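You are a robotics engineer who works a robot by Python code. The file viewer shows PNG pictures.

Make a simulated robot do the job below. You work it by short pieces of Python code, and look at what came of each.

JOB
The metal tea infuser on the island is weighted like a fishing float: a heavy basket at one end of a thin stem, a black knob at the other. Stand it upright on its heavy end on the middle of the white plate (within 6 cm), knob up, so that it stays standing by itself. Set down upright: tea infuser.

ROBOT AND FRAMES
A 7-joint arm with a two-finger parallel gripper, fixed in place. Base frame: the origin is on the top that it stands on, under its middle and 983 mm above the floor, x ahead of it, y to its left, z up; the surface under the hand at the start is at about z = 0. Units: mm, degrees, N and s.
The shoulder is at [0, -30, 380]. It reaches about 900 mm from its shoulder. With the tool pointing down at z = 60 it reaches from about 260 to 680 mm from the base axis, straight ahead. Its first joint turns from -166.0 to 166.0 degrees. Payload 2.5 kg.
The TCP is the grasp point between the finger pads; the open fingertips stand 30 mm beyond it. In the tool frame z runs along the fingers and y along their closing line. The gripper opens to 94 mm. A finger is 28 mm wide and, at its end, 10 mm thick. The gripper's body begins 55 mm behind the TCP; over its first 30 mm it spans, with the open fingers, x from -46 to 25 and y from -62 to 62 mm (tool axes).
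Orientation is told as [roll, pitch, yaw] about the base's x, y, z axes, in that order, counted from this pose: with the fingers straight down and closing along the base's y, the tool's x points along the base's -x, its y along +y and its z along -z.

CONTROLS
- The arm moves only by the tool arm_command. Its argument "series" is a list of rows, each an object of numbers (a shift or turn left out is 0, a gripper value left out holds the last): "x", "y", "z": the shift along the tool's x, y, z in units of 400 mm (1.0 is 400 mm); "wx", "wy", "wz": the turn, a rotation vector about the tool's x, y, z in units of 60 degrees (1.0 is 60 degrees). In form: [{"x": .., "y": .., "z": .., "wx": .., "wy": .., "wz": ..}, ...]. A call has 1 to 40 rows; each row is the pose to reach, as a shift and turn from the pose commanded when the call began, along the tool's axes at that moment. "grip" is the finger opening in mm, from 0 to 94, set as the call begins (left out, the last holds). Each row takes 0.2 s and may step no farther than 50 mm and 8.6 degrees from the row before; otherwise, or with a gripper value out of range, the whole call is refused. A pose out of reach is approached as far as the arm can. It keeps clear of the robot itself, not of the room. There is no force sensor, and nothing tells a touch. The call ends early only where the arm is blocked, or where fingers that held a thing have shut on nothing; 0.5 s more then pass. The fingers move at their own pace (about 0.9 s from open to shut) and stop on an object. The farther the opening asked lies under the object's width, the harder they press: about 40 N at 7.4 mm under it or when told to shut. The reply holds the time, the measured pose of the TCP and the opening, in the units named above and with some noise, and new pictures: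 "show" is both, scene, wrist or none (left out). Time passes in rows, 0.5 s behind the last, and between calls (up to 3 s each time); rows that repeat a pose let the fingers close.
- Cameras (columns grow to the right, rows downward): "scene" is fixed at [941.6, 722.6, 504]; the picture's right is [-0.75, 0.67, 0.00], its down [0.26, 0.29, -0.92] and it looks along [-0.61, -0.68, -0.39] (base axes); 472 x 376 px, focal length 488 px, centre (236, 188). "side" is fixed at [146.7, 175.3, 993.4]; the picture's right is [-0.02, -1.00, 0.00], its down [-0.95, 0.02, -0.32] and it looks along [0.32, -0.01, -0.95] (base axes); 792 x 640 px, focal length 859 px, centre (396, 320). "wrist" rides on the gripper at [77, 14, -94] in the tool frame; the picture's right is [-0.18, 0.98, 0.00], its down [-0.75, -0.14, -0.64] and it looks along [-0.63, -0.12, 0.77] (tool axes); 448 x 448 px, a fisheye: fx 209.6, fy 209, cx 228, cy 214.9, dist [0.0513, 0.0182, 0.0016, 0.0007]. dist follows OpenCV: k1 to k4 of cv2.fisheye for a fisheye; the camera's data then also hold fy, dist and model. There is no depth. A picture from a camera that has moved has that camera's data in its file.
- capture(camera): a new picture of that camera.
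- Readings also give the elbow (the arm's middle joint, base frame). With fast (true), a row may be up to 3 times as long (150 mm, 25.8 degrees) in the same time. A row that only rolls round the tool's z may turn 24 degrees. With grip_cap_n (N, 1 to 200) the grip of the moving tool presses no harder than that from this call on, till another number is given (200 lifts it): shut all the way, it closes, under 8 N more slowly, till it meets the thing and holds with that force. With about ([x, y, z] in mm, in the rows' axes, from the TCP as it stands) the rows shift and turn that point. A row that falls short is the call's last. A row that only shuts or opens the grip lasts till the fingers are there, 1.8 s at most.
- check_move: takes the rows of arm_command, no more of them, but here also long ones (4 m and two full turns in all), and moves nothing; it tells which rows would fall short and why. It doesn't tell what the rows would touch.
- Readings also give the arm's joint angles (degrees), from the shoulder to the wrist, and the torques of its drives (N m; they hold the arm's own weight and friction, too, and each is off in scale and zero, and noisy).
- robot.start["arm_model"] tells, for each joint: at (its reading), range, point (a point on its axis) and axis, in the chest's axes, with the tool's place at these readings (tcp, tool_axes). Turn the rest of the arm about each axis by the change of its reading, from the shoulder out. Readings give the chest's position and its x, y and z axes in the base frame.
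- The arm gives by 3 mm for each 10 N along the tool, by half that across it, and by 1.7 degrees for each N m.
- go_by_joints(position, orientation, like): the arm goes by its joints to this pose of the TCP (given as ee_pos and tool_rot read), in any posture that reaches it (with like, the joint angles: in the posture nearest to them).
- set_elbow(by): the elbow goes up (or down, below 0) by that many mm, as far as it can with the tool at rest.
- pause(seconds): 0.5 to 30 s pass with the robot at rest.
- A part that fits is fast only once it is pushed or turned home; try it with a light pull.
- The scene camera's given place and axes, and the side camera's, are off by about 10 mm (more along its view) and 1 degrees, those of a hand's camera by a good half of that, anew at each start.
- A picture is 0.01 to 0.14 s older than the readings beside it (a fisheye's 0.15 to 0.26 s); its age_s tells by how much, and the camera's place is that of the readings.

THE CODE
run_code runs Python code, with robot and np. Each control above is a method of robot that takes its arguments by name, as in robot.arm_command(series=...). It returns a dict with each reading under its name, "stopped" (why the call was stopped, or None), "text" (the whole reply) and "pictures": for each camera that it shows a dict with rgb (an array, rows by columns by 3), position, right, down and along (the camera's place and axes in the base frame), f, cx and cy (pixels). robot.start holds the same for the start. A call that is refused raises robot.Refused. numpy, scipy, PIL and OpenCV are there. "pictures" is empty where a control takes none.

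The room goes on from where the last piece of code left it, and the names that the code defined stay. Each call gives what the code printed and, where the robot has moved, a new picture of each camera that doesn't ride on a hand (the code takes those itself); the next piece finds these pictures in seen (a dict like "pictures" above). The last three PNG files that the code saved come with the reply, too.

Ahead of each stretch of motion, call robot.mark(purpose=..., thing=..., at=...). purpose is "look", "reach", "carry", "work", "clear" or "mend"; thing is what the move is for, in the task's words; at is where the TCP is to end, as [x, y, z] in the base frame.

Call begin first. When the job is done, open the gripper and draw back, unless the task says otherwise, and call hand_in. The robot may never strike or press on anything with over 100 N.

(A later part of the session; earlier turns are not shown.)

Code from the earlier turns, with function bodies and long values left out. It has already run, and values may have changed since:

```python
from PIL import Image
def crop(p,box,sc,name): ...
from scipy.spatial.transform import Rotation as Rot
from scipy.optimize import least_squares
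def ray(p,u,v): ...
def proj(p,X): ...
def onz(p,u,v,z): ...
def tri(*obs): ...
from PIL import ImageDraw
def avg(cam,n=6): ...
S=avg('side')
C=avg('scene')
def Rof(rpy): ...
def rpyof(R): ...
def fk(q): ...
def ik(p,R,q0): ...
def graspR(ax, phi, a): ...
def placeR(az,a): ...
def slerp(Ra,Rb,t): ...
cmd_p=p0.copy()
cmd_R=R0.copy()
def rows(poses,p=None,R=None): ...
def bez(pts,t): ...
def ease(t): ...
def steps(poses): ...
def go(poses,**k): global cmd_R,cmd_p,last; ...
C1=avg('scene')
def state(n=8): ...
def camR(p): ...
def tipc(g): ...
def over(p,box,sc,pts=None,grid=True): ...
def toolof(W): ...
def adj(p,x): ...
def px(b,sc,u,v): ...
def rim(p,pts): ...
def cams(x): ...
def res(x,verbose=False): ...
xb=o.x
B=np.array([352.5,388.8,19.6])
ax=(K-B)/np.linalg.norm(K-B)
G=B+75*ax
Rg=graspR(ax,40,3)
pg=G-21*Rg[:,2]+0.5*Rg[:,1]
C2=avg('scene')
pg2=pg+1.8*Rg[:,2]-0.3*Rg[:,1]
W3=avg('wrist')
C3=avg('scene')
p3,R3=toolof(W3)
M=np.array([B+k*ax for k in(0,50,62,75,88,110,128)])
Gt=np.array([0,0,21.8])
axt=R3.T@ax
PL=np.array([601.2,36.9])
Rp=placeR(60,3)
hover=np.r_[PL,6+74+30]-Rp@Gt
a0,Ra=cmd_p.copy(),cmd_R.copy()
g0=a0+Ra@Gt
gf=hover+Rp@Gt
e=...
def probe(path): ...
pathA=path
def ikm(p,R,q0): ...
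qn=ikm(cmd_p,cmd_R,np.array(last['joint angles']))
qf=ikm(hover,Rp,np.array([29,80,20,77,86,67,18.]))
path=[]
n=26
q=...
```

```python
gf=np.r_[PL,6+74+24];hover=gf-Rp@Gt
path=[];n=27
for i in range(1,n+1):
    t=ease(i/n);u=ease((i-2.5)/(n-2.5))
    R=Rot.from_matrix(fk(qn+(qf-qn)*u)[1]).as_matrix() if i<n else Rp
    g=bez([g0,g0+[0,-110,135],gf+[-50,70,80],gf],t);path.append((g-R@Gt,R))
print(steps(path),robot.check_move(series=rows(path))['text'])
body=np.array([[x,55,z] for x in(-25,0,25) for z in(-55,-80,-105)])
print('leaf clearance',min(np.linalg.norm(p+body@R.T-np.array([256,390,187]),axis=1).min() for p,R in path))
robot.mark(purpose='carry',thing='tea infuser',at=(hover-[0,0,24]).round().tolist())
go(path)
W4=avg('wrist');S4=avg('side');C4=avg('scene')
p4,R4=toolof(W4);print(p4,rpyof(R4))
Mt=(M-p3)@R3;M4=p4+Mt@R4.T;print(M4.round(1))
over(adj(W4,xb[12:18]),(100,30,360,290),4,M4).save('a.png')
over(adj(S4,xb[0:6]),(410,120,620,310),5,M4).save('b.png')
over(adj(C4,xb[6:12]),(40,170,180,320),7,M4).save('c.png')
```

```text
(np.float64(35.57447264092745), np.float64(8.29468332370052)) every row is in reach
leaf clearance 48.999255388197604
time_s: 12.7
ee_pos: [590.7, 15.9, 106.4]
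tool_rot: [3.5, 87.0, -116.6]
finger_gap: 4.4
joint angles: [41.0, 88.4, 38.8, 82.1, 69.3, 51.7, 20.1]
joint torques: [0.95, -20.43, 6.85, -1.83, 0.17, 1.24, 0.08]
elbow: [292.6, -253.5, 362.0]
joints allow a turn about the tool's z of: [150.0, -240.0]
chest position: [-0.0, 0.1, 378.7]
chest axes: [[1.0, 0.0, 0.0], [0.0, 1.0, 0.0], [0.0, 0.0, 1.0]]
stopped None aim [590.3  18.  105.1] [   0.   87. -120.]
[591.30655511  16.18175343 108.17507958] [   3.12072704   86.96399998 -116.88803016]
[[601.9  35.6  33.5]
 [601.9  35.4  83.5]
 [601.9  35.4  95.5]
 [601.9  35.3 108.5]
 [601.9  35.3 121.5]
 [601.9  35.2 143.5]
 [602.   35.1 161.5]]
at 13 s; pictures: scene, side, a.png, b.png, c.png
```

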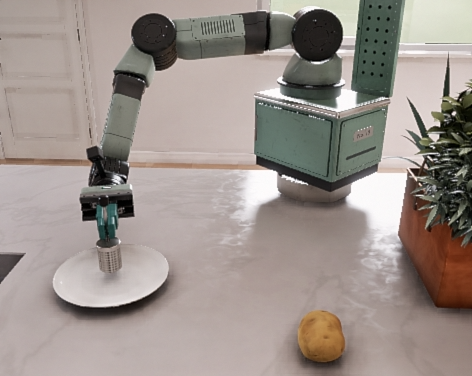

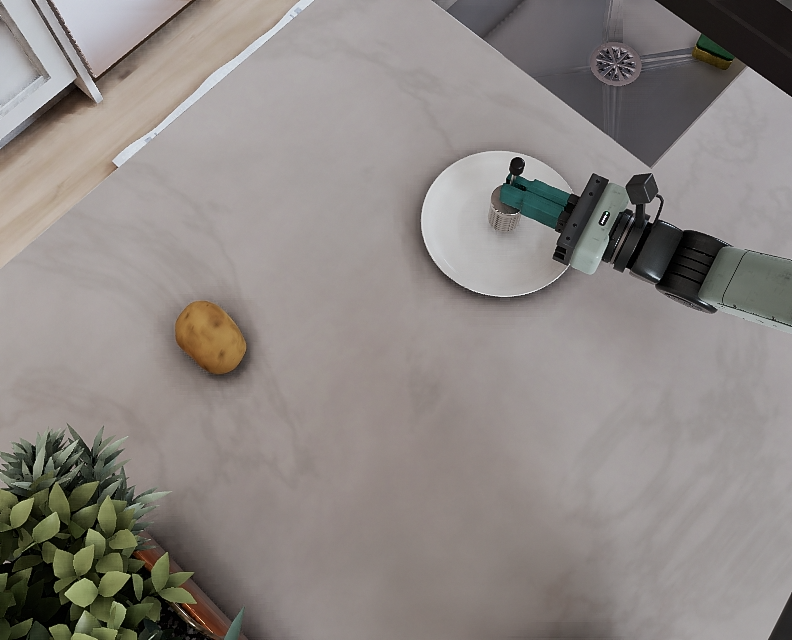

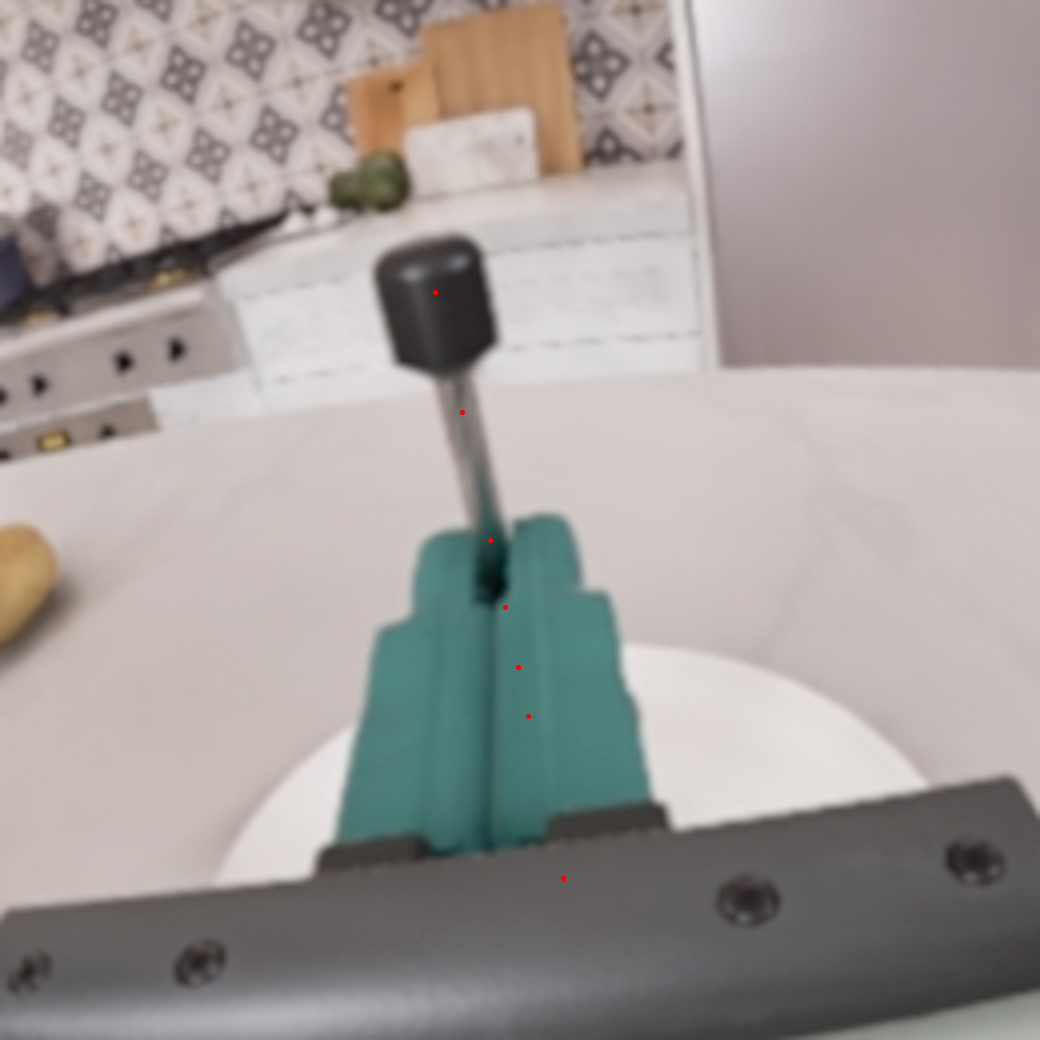

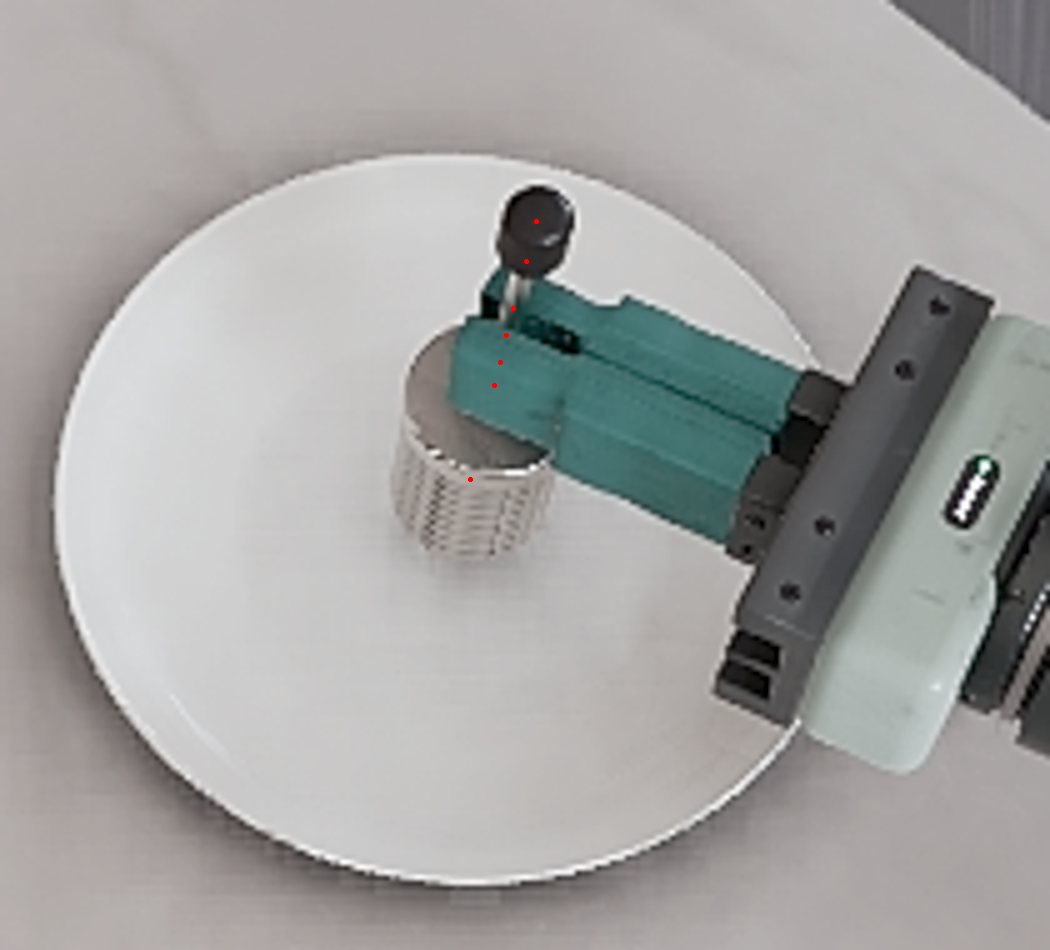

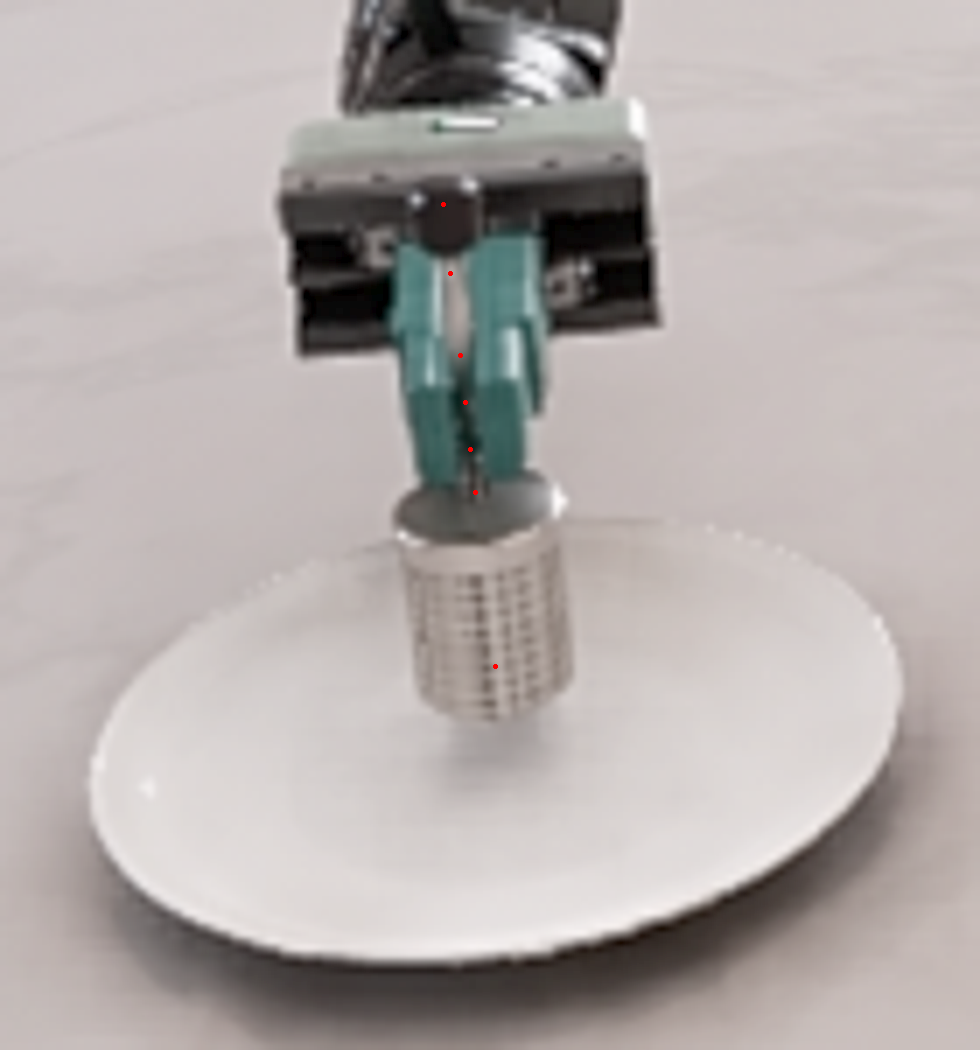

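```python
Cc=adj(C,xb[6:12]);Sc=adj(S,xb[0:6])
g=np.mean([c['rgb'].astype(float) for c in(C1,C2,C3)],0).mean(2)
box=(45,235,175,315);sc=8
a=np.clip((g[box[1]:box[3],box[0]:box[2]]-188)/(218-188),0,1)*255
im=Image.fromarray(a.astype(np.uint8)).convert('RGB').resize((130*sc,80*sc),Image.BICUBIC);im.save('a.png');d=ImageDraw.Draw(im)
th=np.linspace(0,2*np.pi,24,endpoint=False)
def circ(c,r,z): return np.c_[c[0]+r*np.cos(th),c[1]+r*np.sin(th),np.full(len(th),z)]
for z,col in((3,'red'),(9,'blue')):
    for q in proj(Cc,circ(PL,55,z)):
        x,y=(q[0]-box[0])*sc,(q[1]-box[1])*sc;d.ellipse((x-2,y-2,x+2,y+2),fill=col)
im.save('b.png')
print('knob',tri((Sc,*px((410,120),5,536,231)),(Cc,*px((40,170),7,445,216))))
print('lid',tri((Sc,*px((410,120),5,492,396)),(Cc,*px((40,170),7,478,507))))
over(adj(C4,xb[6:12]),(80,225,140,290),14,np.r_[circ([601.2,36.5],20,30),circ([601.2,36.5],21,80)]).save('c.png')
```

```text
knob (array([601.5,  34.7, 158.2]), [np.float64(0.1), np.float64(0.1)])
lid (array([601.6,  35.3,  79.2]), [np.float64(0.1), np.float64(0.1)])
at 13 s; pictures: a.png, b.png, c.png
```

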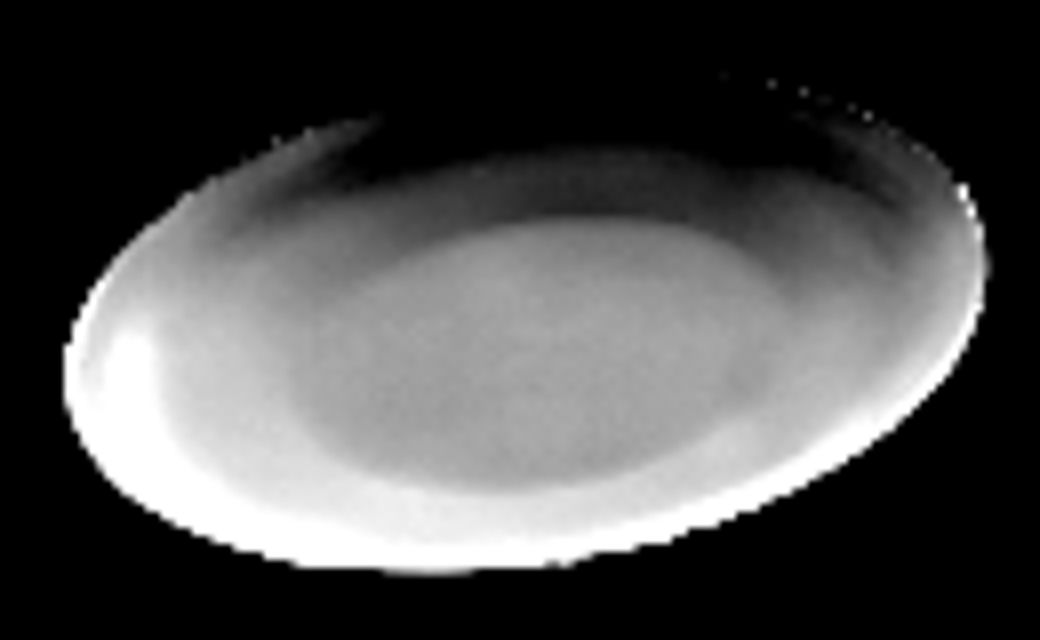

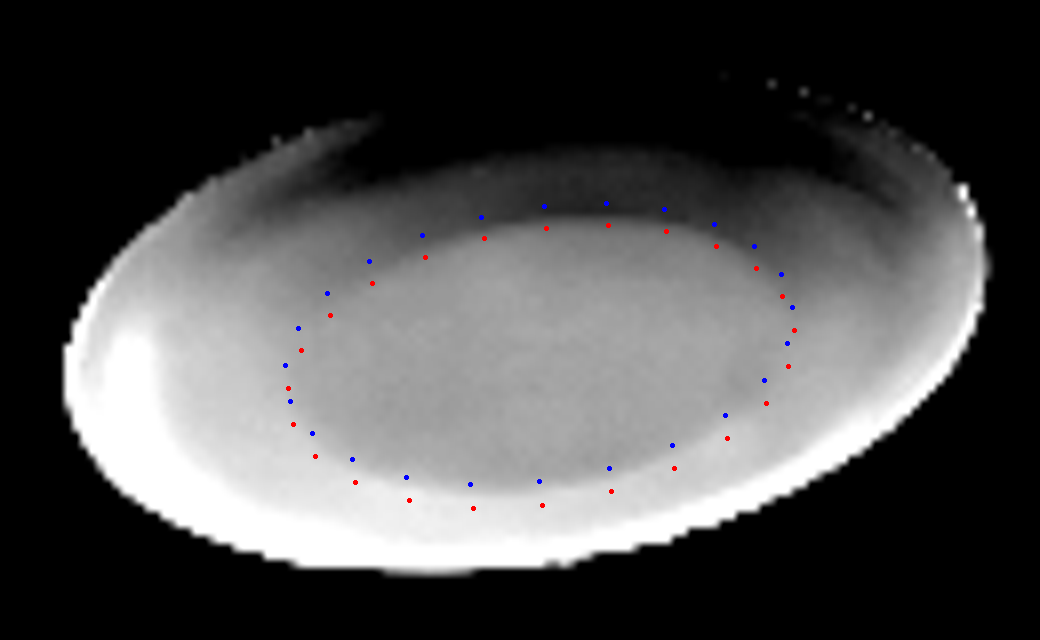

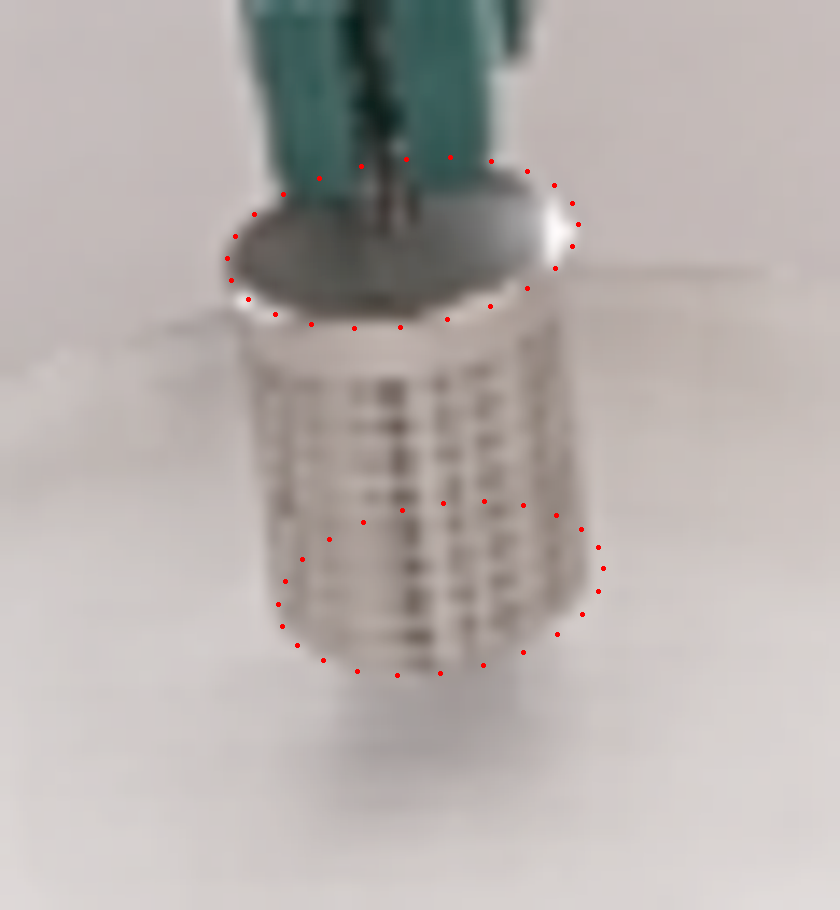

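```python
a0=cmd_p.copy();pd=a0-[0,0,24.6];n=6
robot.mark(purpose='carry',thing='tea infuser',at=pd.round().tolist())
go([(a0+(pd-a0)*ease(i/n),Rp) for i in range(1,n+1)])
W5=avg('wrist');S5=avg('side');C5=avg('scene')
over(adj(C5,xb[6:12]),(75,200,145,300),10,np.r_[circ([601.2,36.5],20,6.5),circ([601.2,36.5],21,56.5)]).save('c.png')
over(adj(S5,xb[0:6]),(410,120,620,310),5,np.r_[circ([601.2,36.5],20,6.5),[[601.2,36.5,134.5]]]).save('b.png')
```

```text
time_s: 14.2
ee_pos: [589.6, 15.2, 85.0]
tool_rot: [1.7, 87.3, -118.3]
finger_gap: 4.4
joint angles: [40.1, 91.4, 37.9, 78.8, 68.3, 53.2, 20.2]
joint torques: [0.27, -16.65, 2.96, -1.68, -0.27, -0.91, -0.03]
elbow: [293.3, -248.2, 343.3]
joints allow a turn about the tool's z of: [150.0, -230.0]
chest position: [-0.1, 0.1, 378.7]
chest axes: [[1.0, 0.0, 0.0002], [0.0, 1.0, 0.0], [-0.0002, 0.0, 1.0]]
stopped None aim [590.3  18.   80.5] [   0.   87. -120.]
at 14 s; pictures: scene, side, c.png, b.png
```

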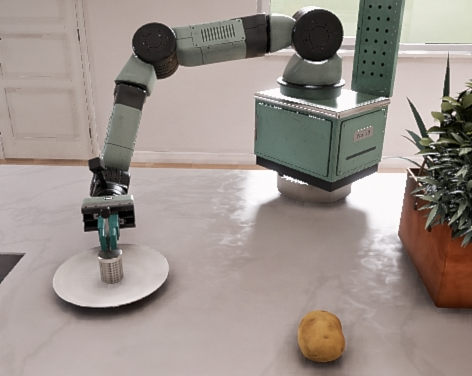

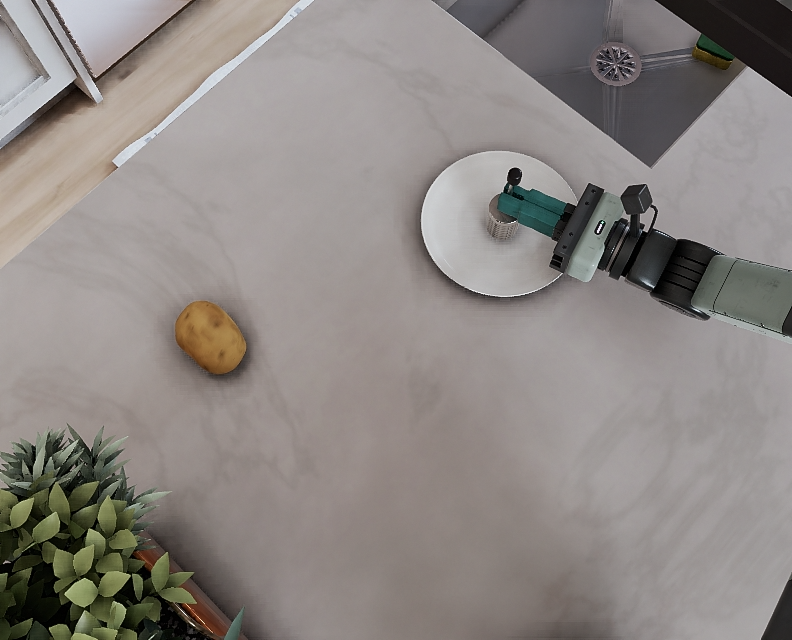

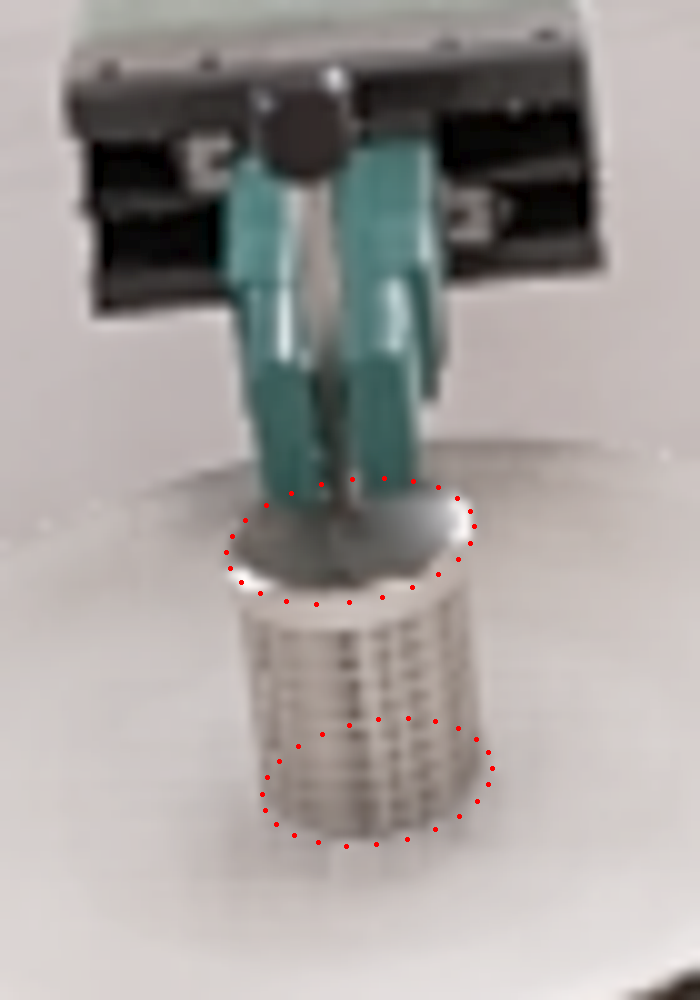

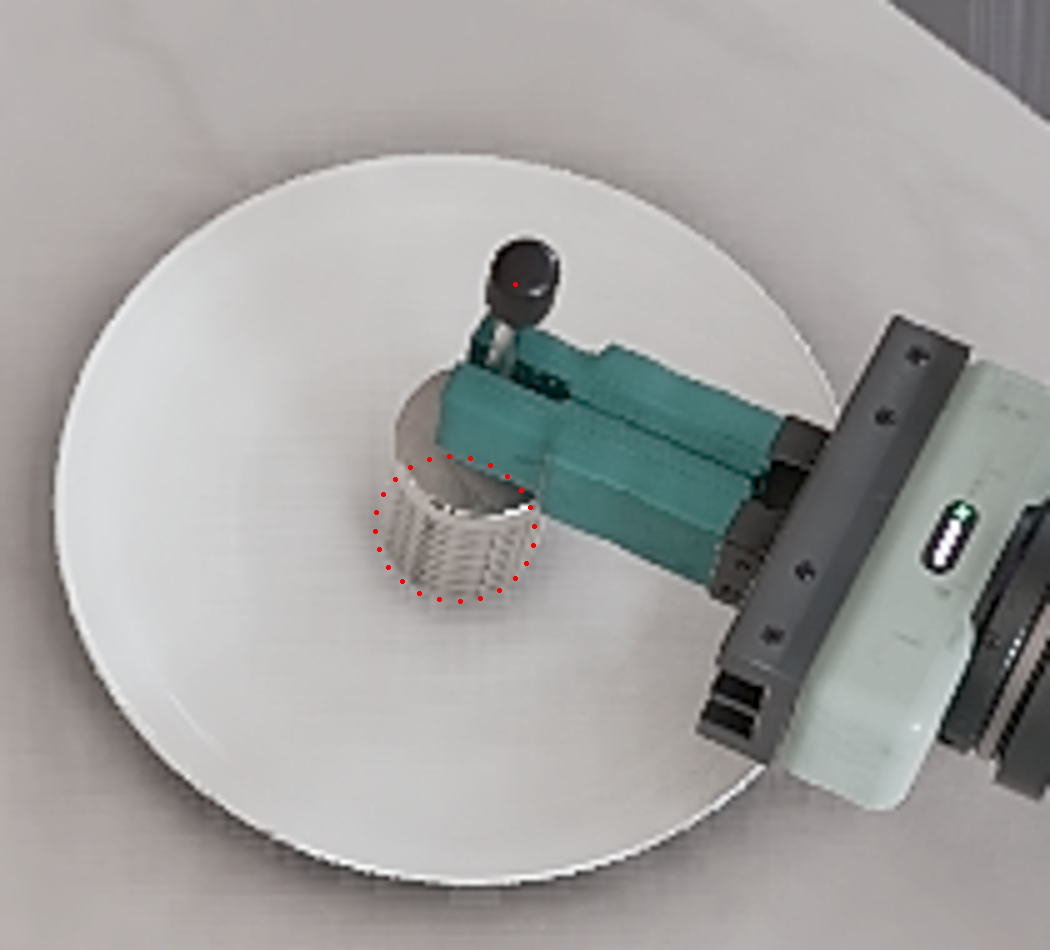

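```python
h=np.array([np.cos(np.radians(60)),np.sin(np.radians(60)),0]);a0=cmd_p.copy();pe=a0-115*h+[0,0,85]
n=9;back=[(bez([a0,a0-70*h+[0,0,10],pe],ease(i/n)),Rp) for i in range(1,n+1)]
print(robot.check_move(series=rows(back))['text'])
robot.mark(purpose='clear',thing='tea infuser',at=pe.round().tolist())
go([(a0,Rp)],grip=50)
if last['finger_gap']>40: go(back)
W6=avg('wrist');S6=avg('side');C6=avg('scene')
Mx=np.array([[*PL,z] for z in(7,57,135)])
over(adj(W6,xb[12:18]),(100,100,360,320),4).save('a.png')
over(adj(C6,xb[6:12]),(40,170,180,320),7,Mx).save('c.png')
over(adj(S6,xb[0:6]),(410,120,620,310),5,Mx).save('b.png')
```

```text
every row is in reach
time_s: 14.9
ee_pos: [589.4, 16.7, 80.4]
tool_rot: [-2.2, 86.8, -122.2]
finger_gap: 50.1
joint angles: [39.9, 91.6, 37.6, 78.5, 68.2, 53.1, 20.5]
joint torques: [1.2, -21.06, 6.72, -1.25, 0.25, 1.01, 0.0]
elbow: [292.3, -243.1, 339.9]
joints allow a turn about the tool's z of: [150.0, -230.0]
chest position: [-0.0, 0.1, 378.7]
chest axes: [[1.0, 0.0, 0.0], [0.0, 1.0, 0.0], [0.0, 0.0, 1.0]]
stopped None aim [590.3  18.   80.5] [   0.   87. -120.]
time_s: 17.2
ee_pos: [533.3, -81.4, 164.9]
tool_rot: [-2.3, 86.8, -122.2]
finger_gap: 50.1
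joint angles: [53.1, 76.8, 34.8, 93.3, 64.7, 58.9, 23.8]
joint torques: [1.13, -19.62, 6.31, -2.02, 0.32, 1.16, -0.01]
elbow: [235.4, -306.7, 433.9]
joints allow a turn about the tool's z of: [150.0, -260.0]
chest position: [-0.0, 0.1, 378.7]
chest axes: [[1.0, 0.0, 0.0], [0.0, 1.0, 0.0], [0.0, 0.0, 1.0]]
stopped None aim [532.8 -81.5 165.5] [   0.   87. -120.]
at 17 s; pictures: scene, side, a.png, c.png, b.png
```

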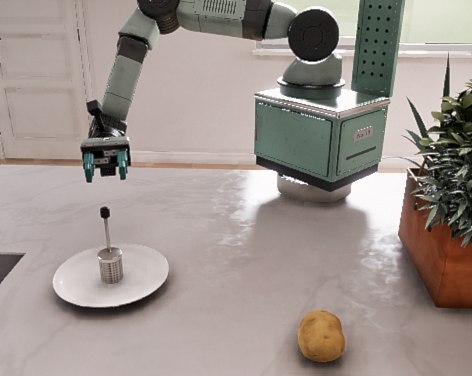

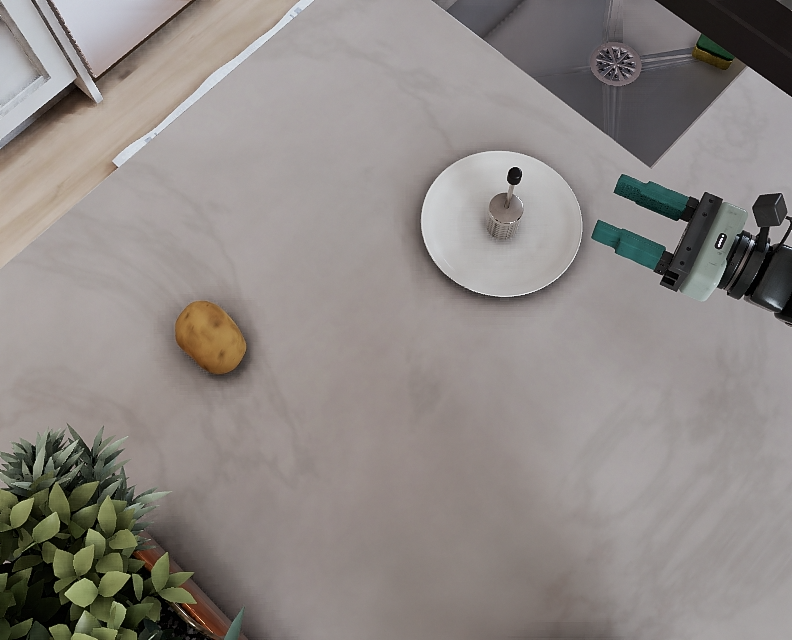

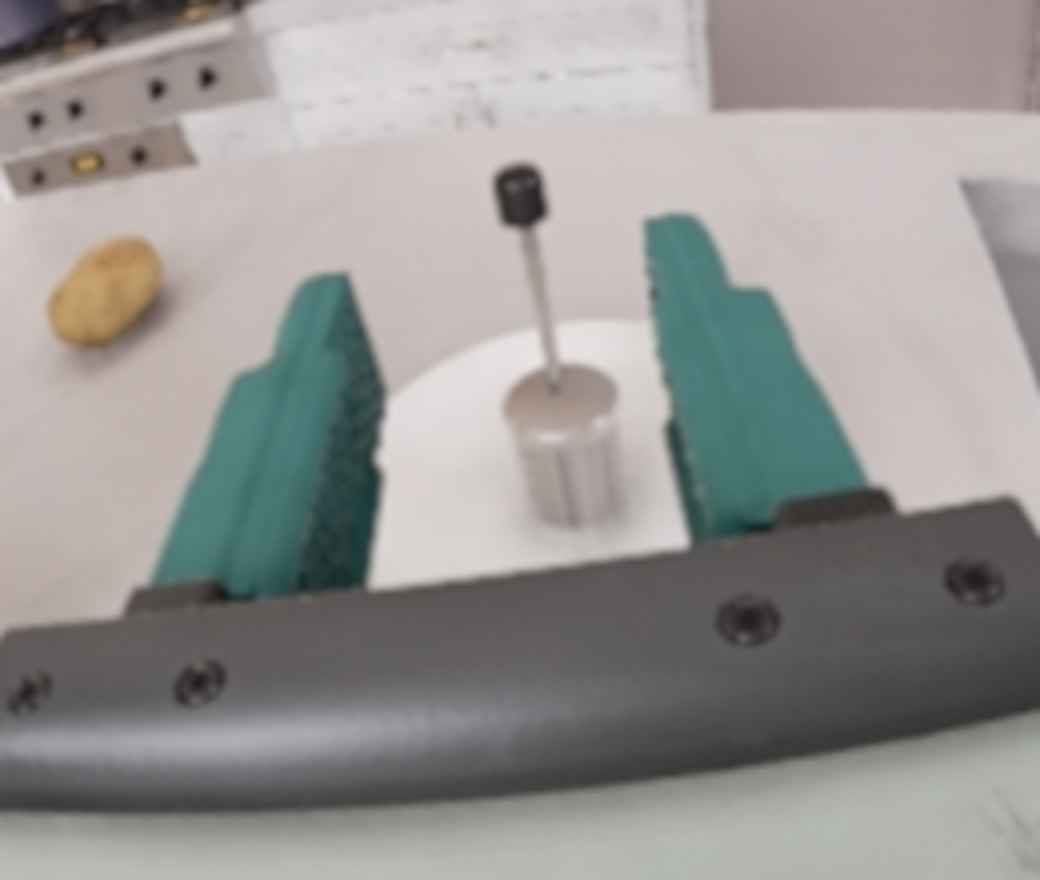

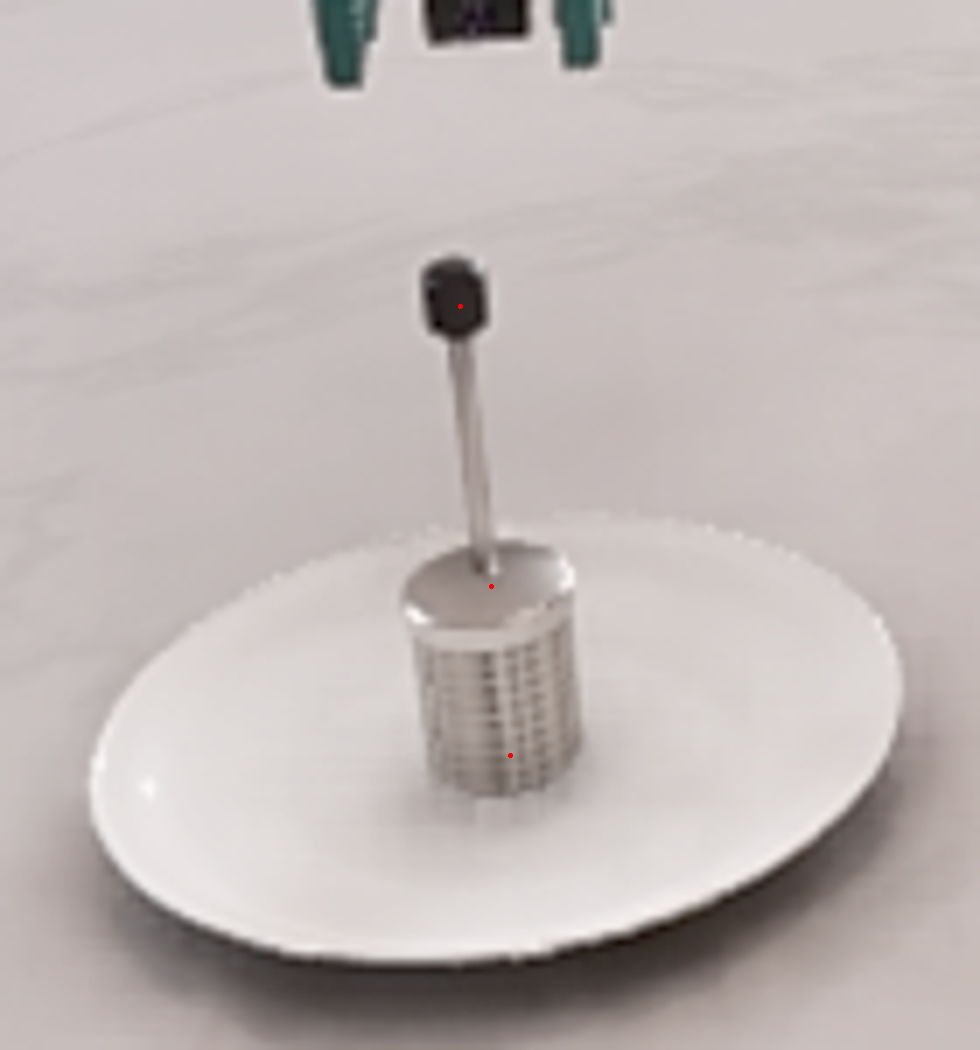

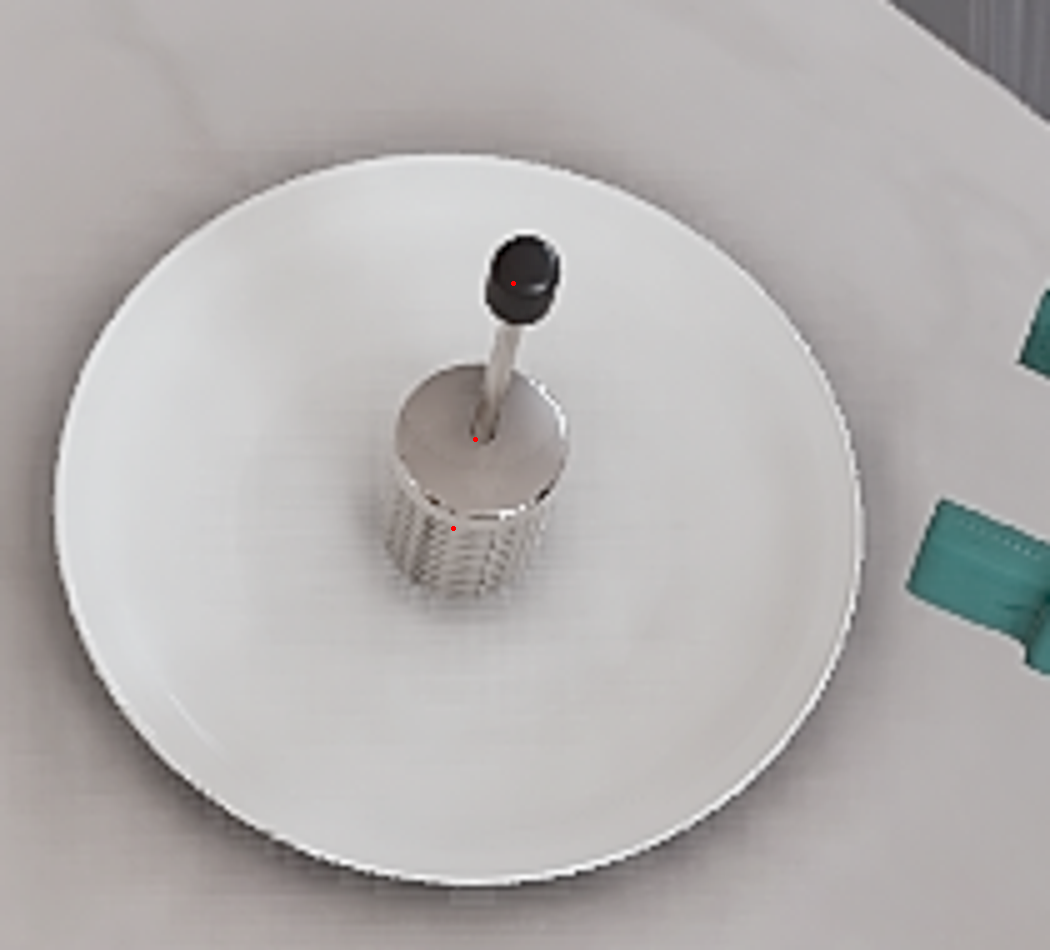

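Request:
hand_in()

```text
Handed in.
```

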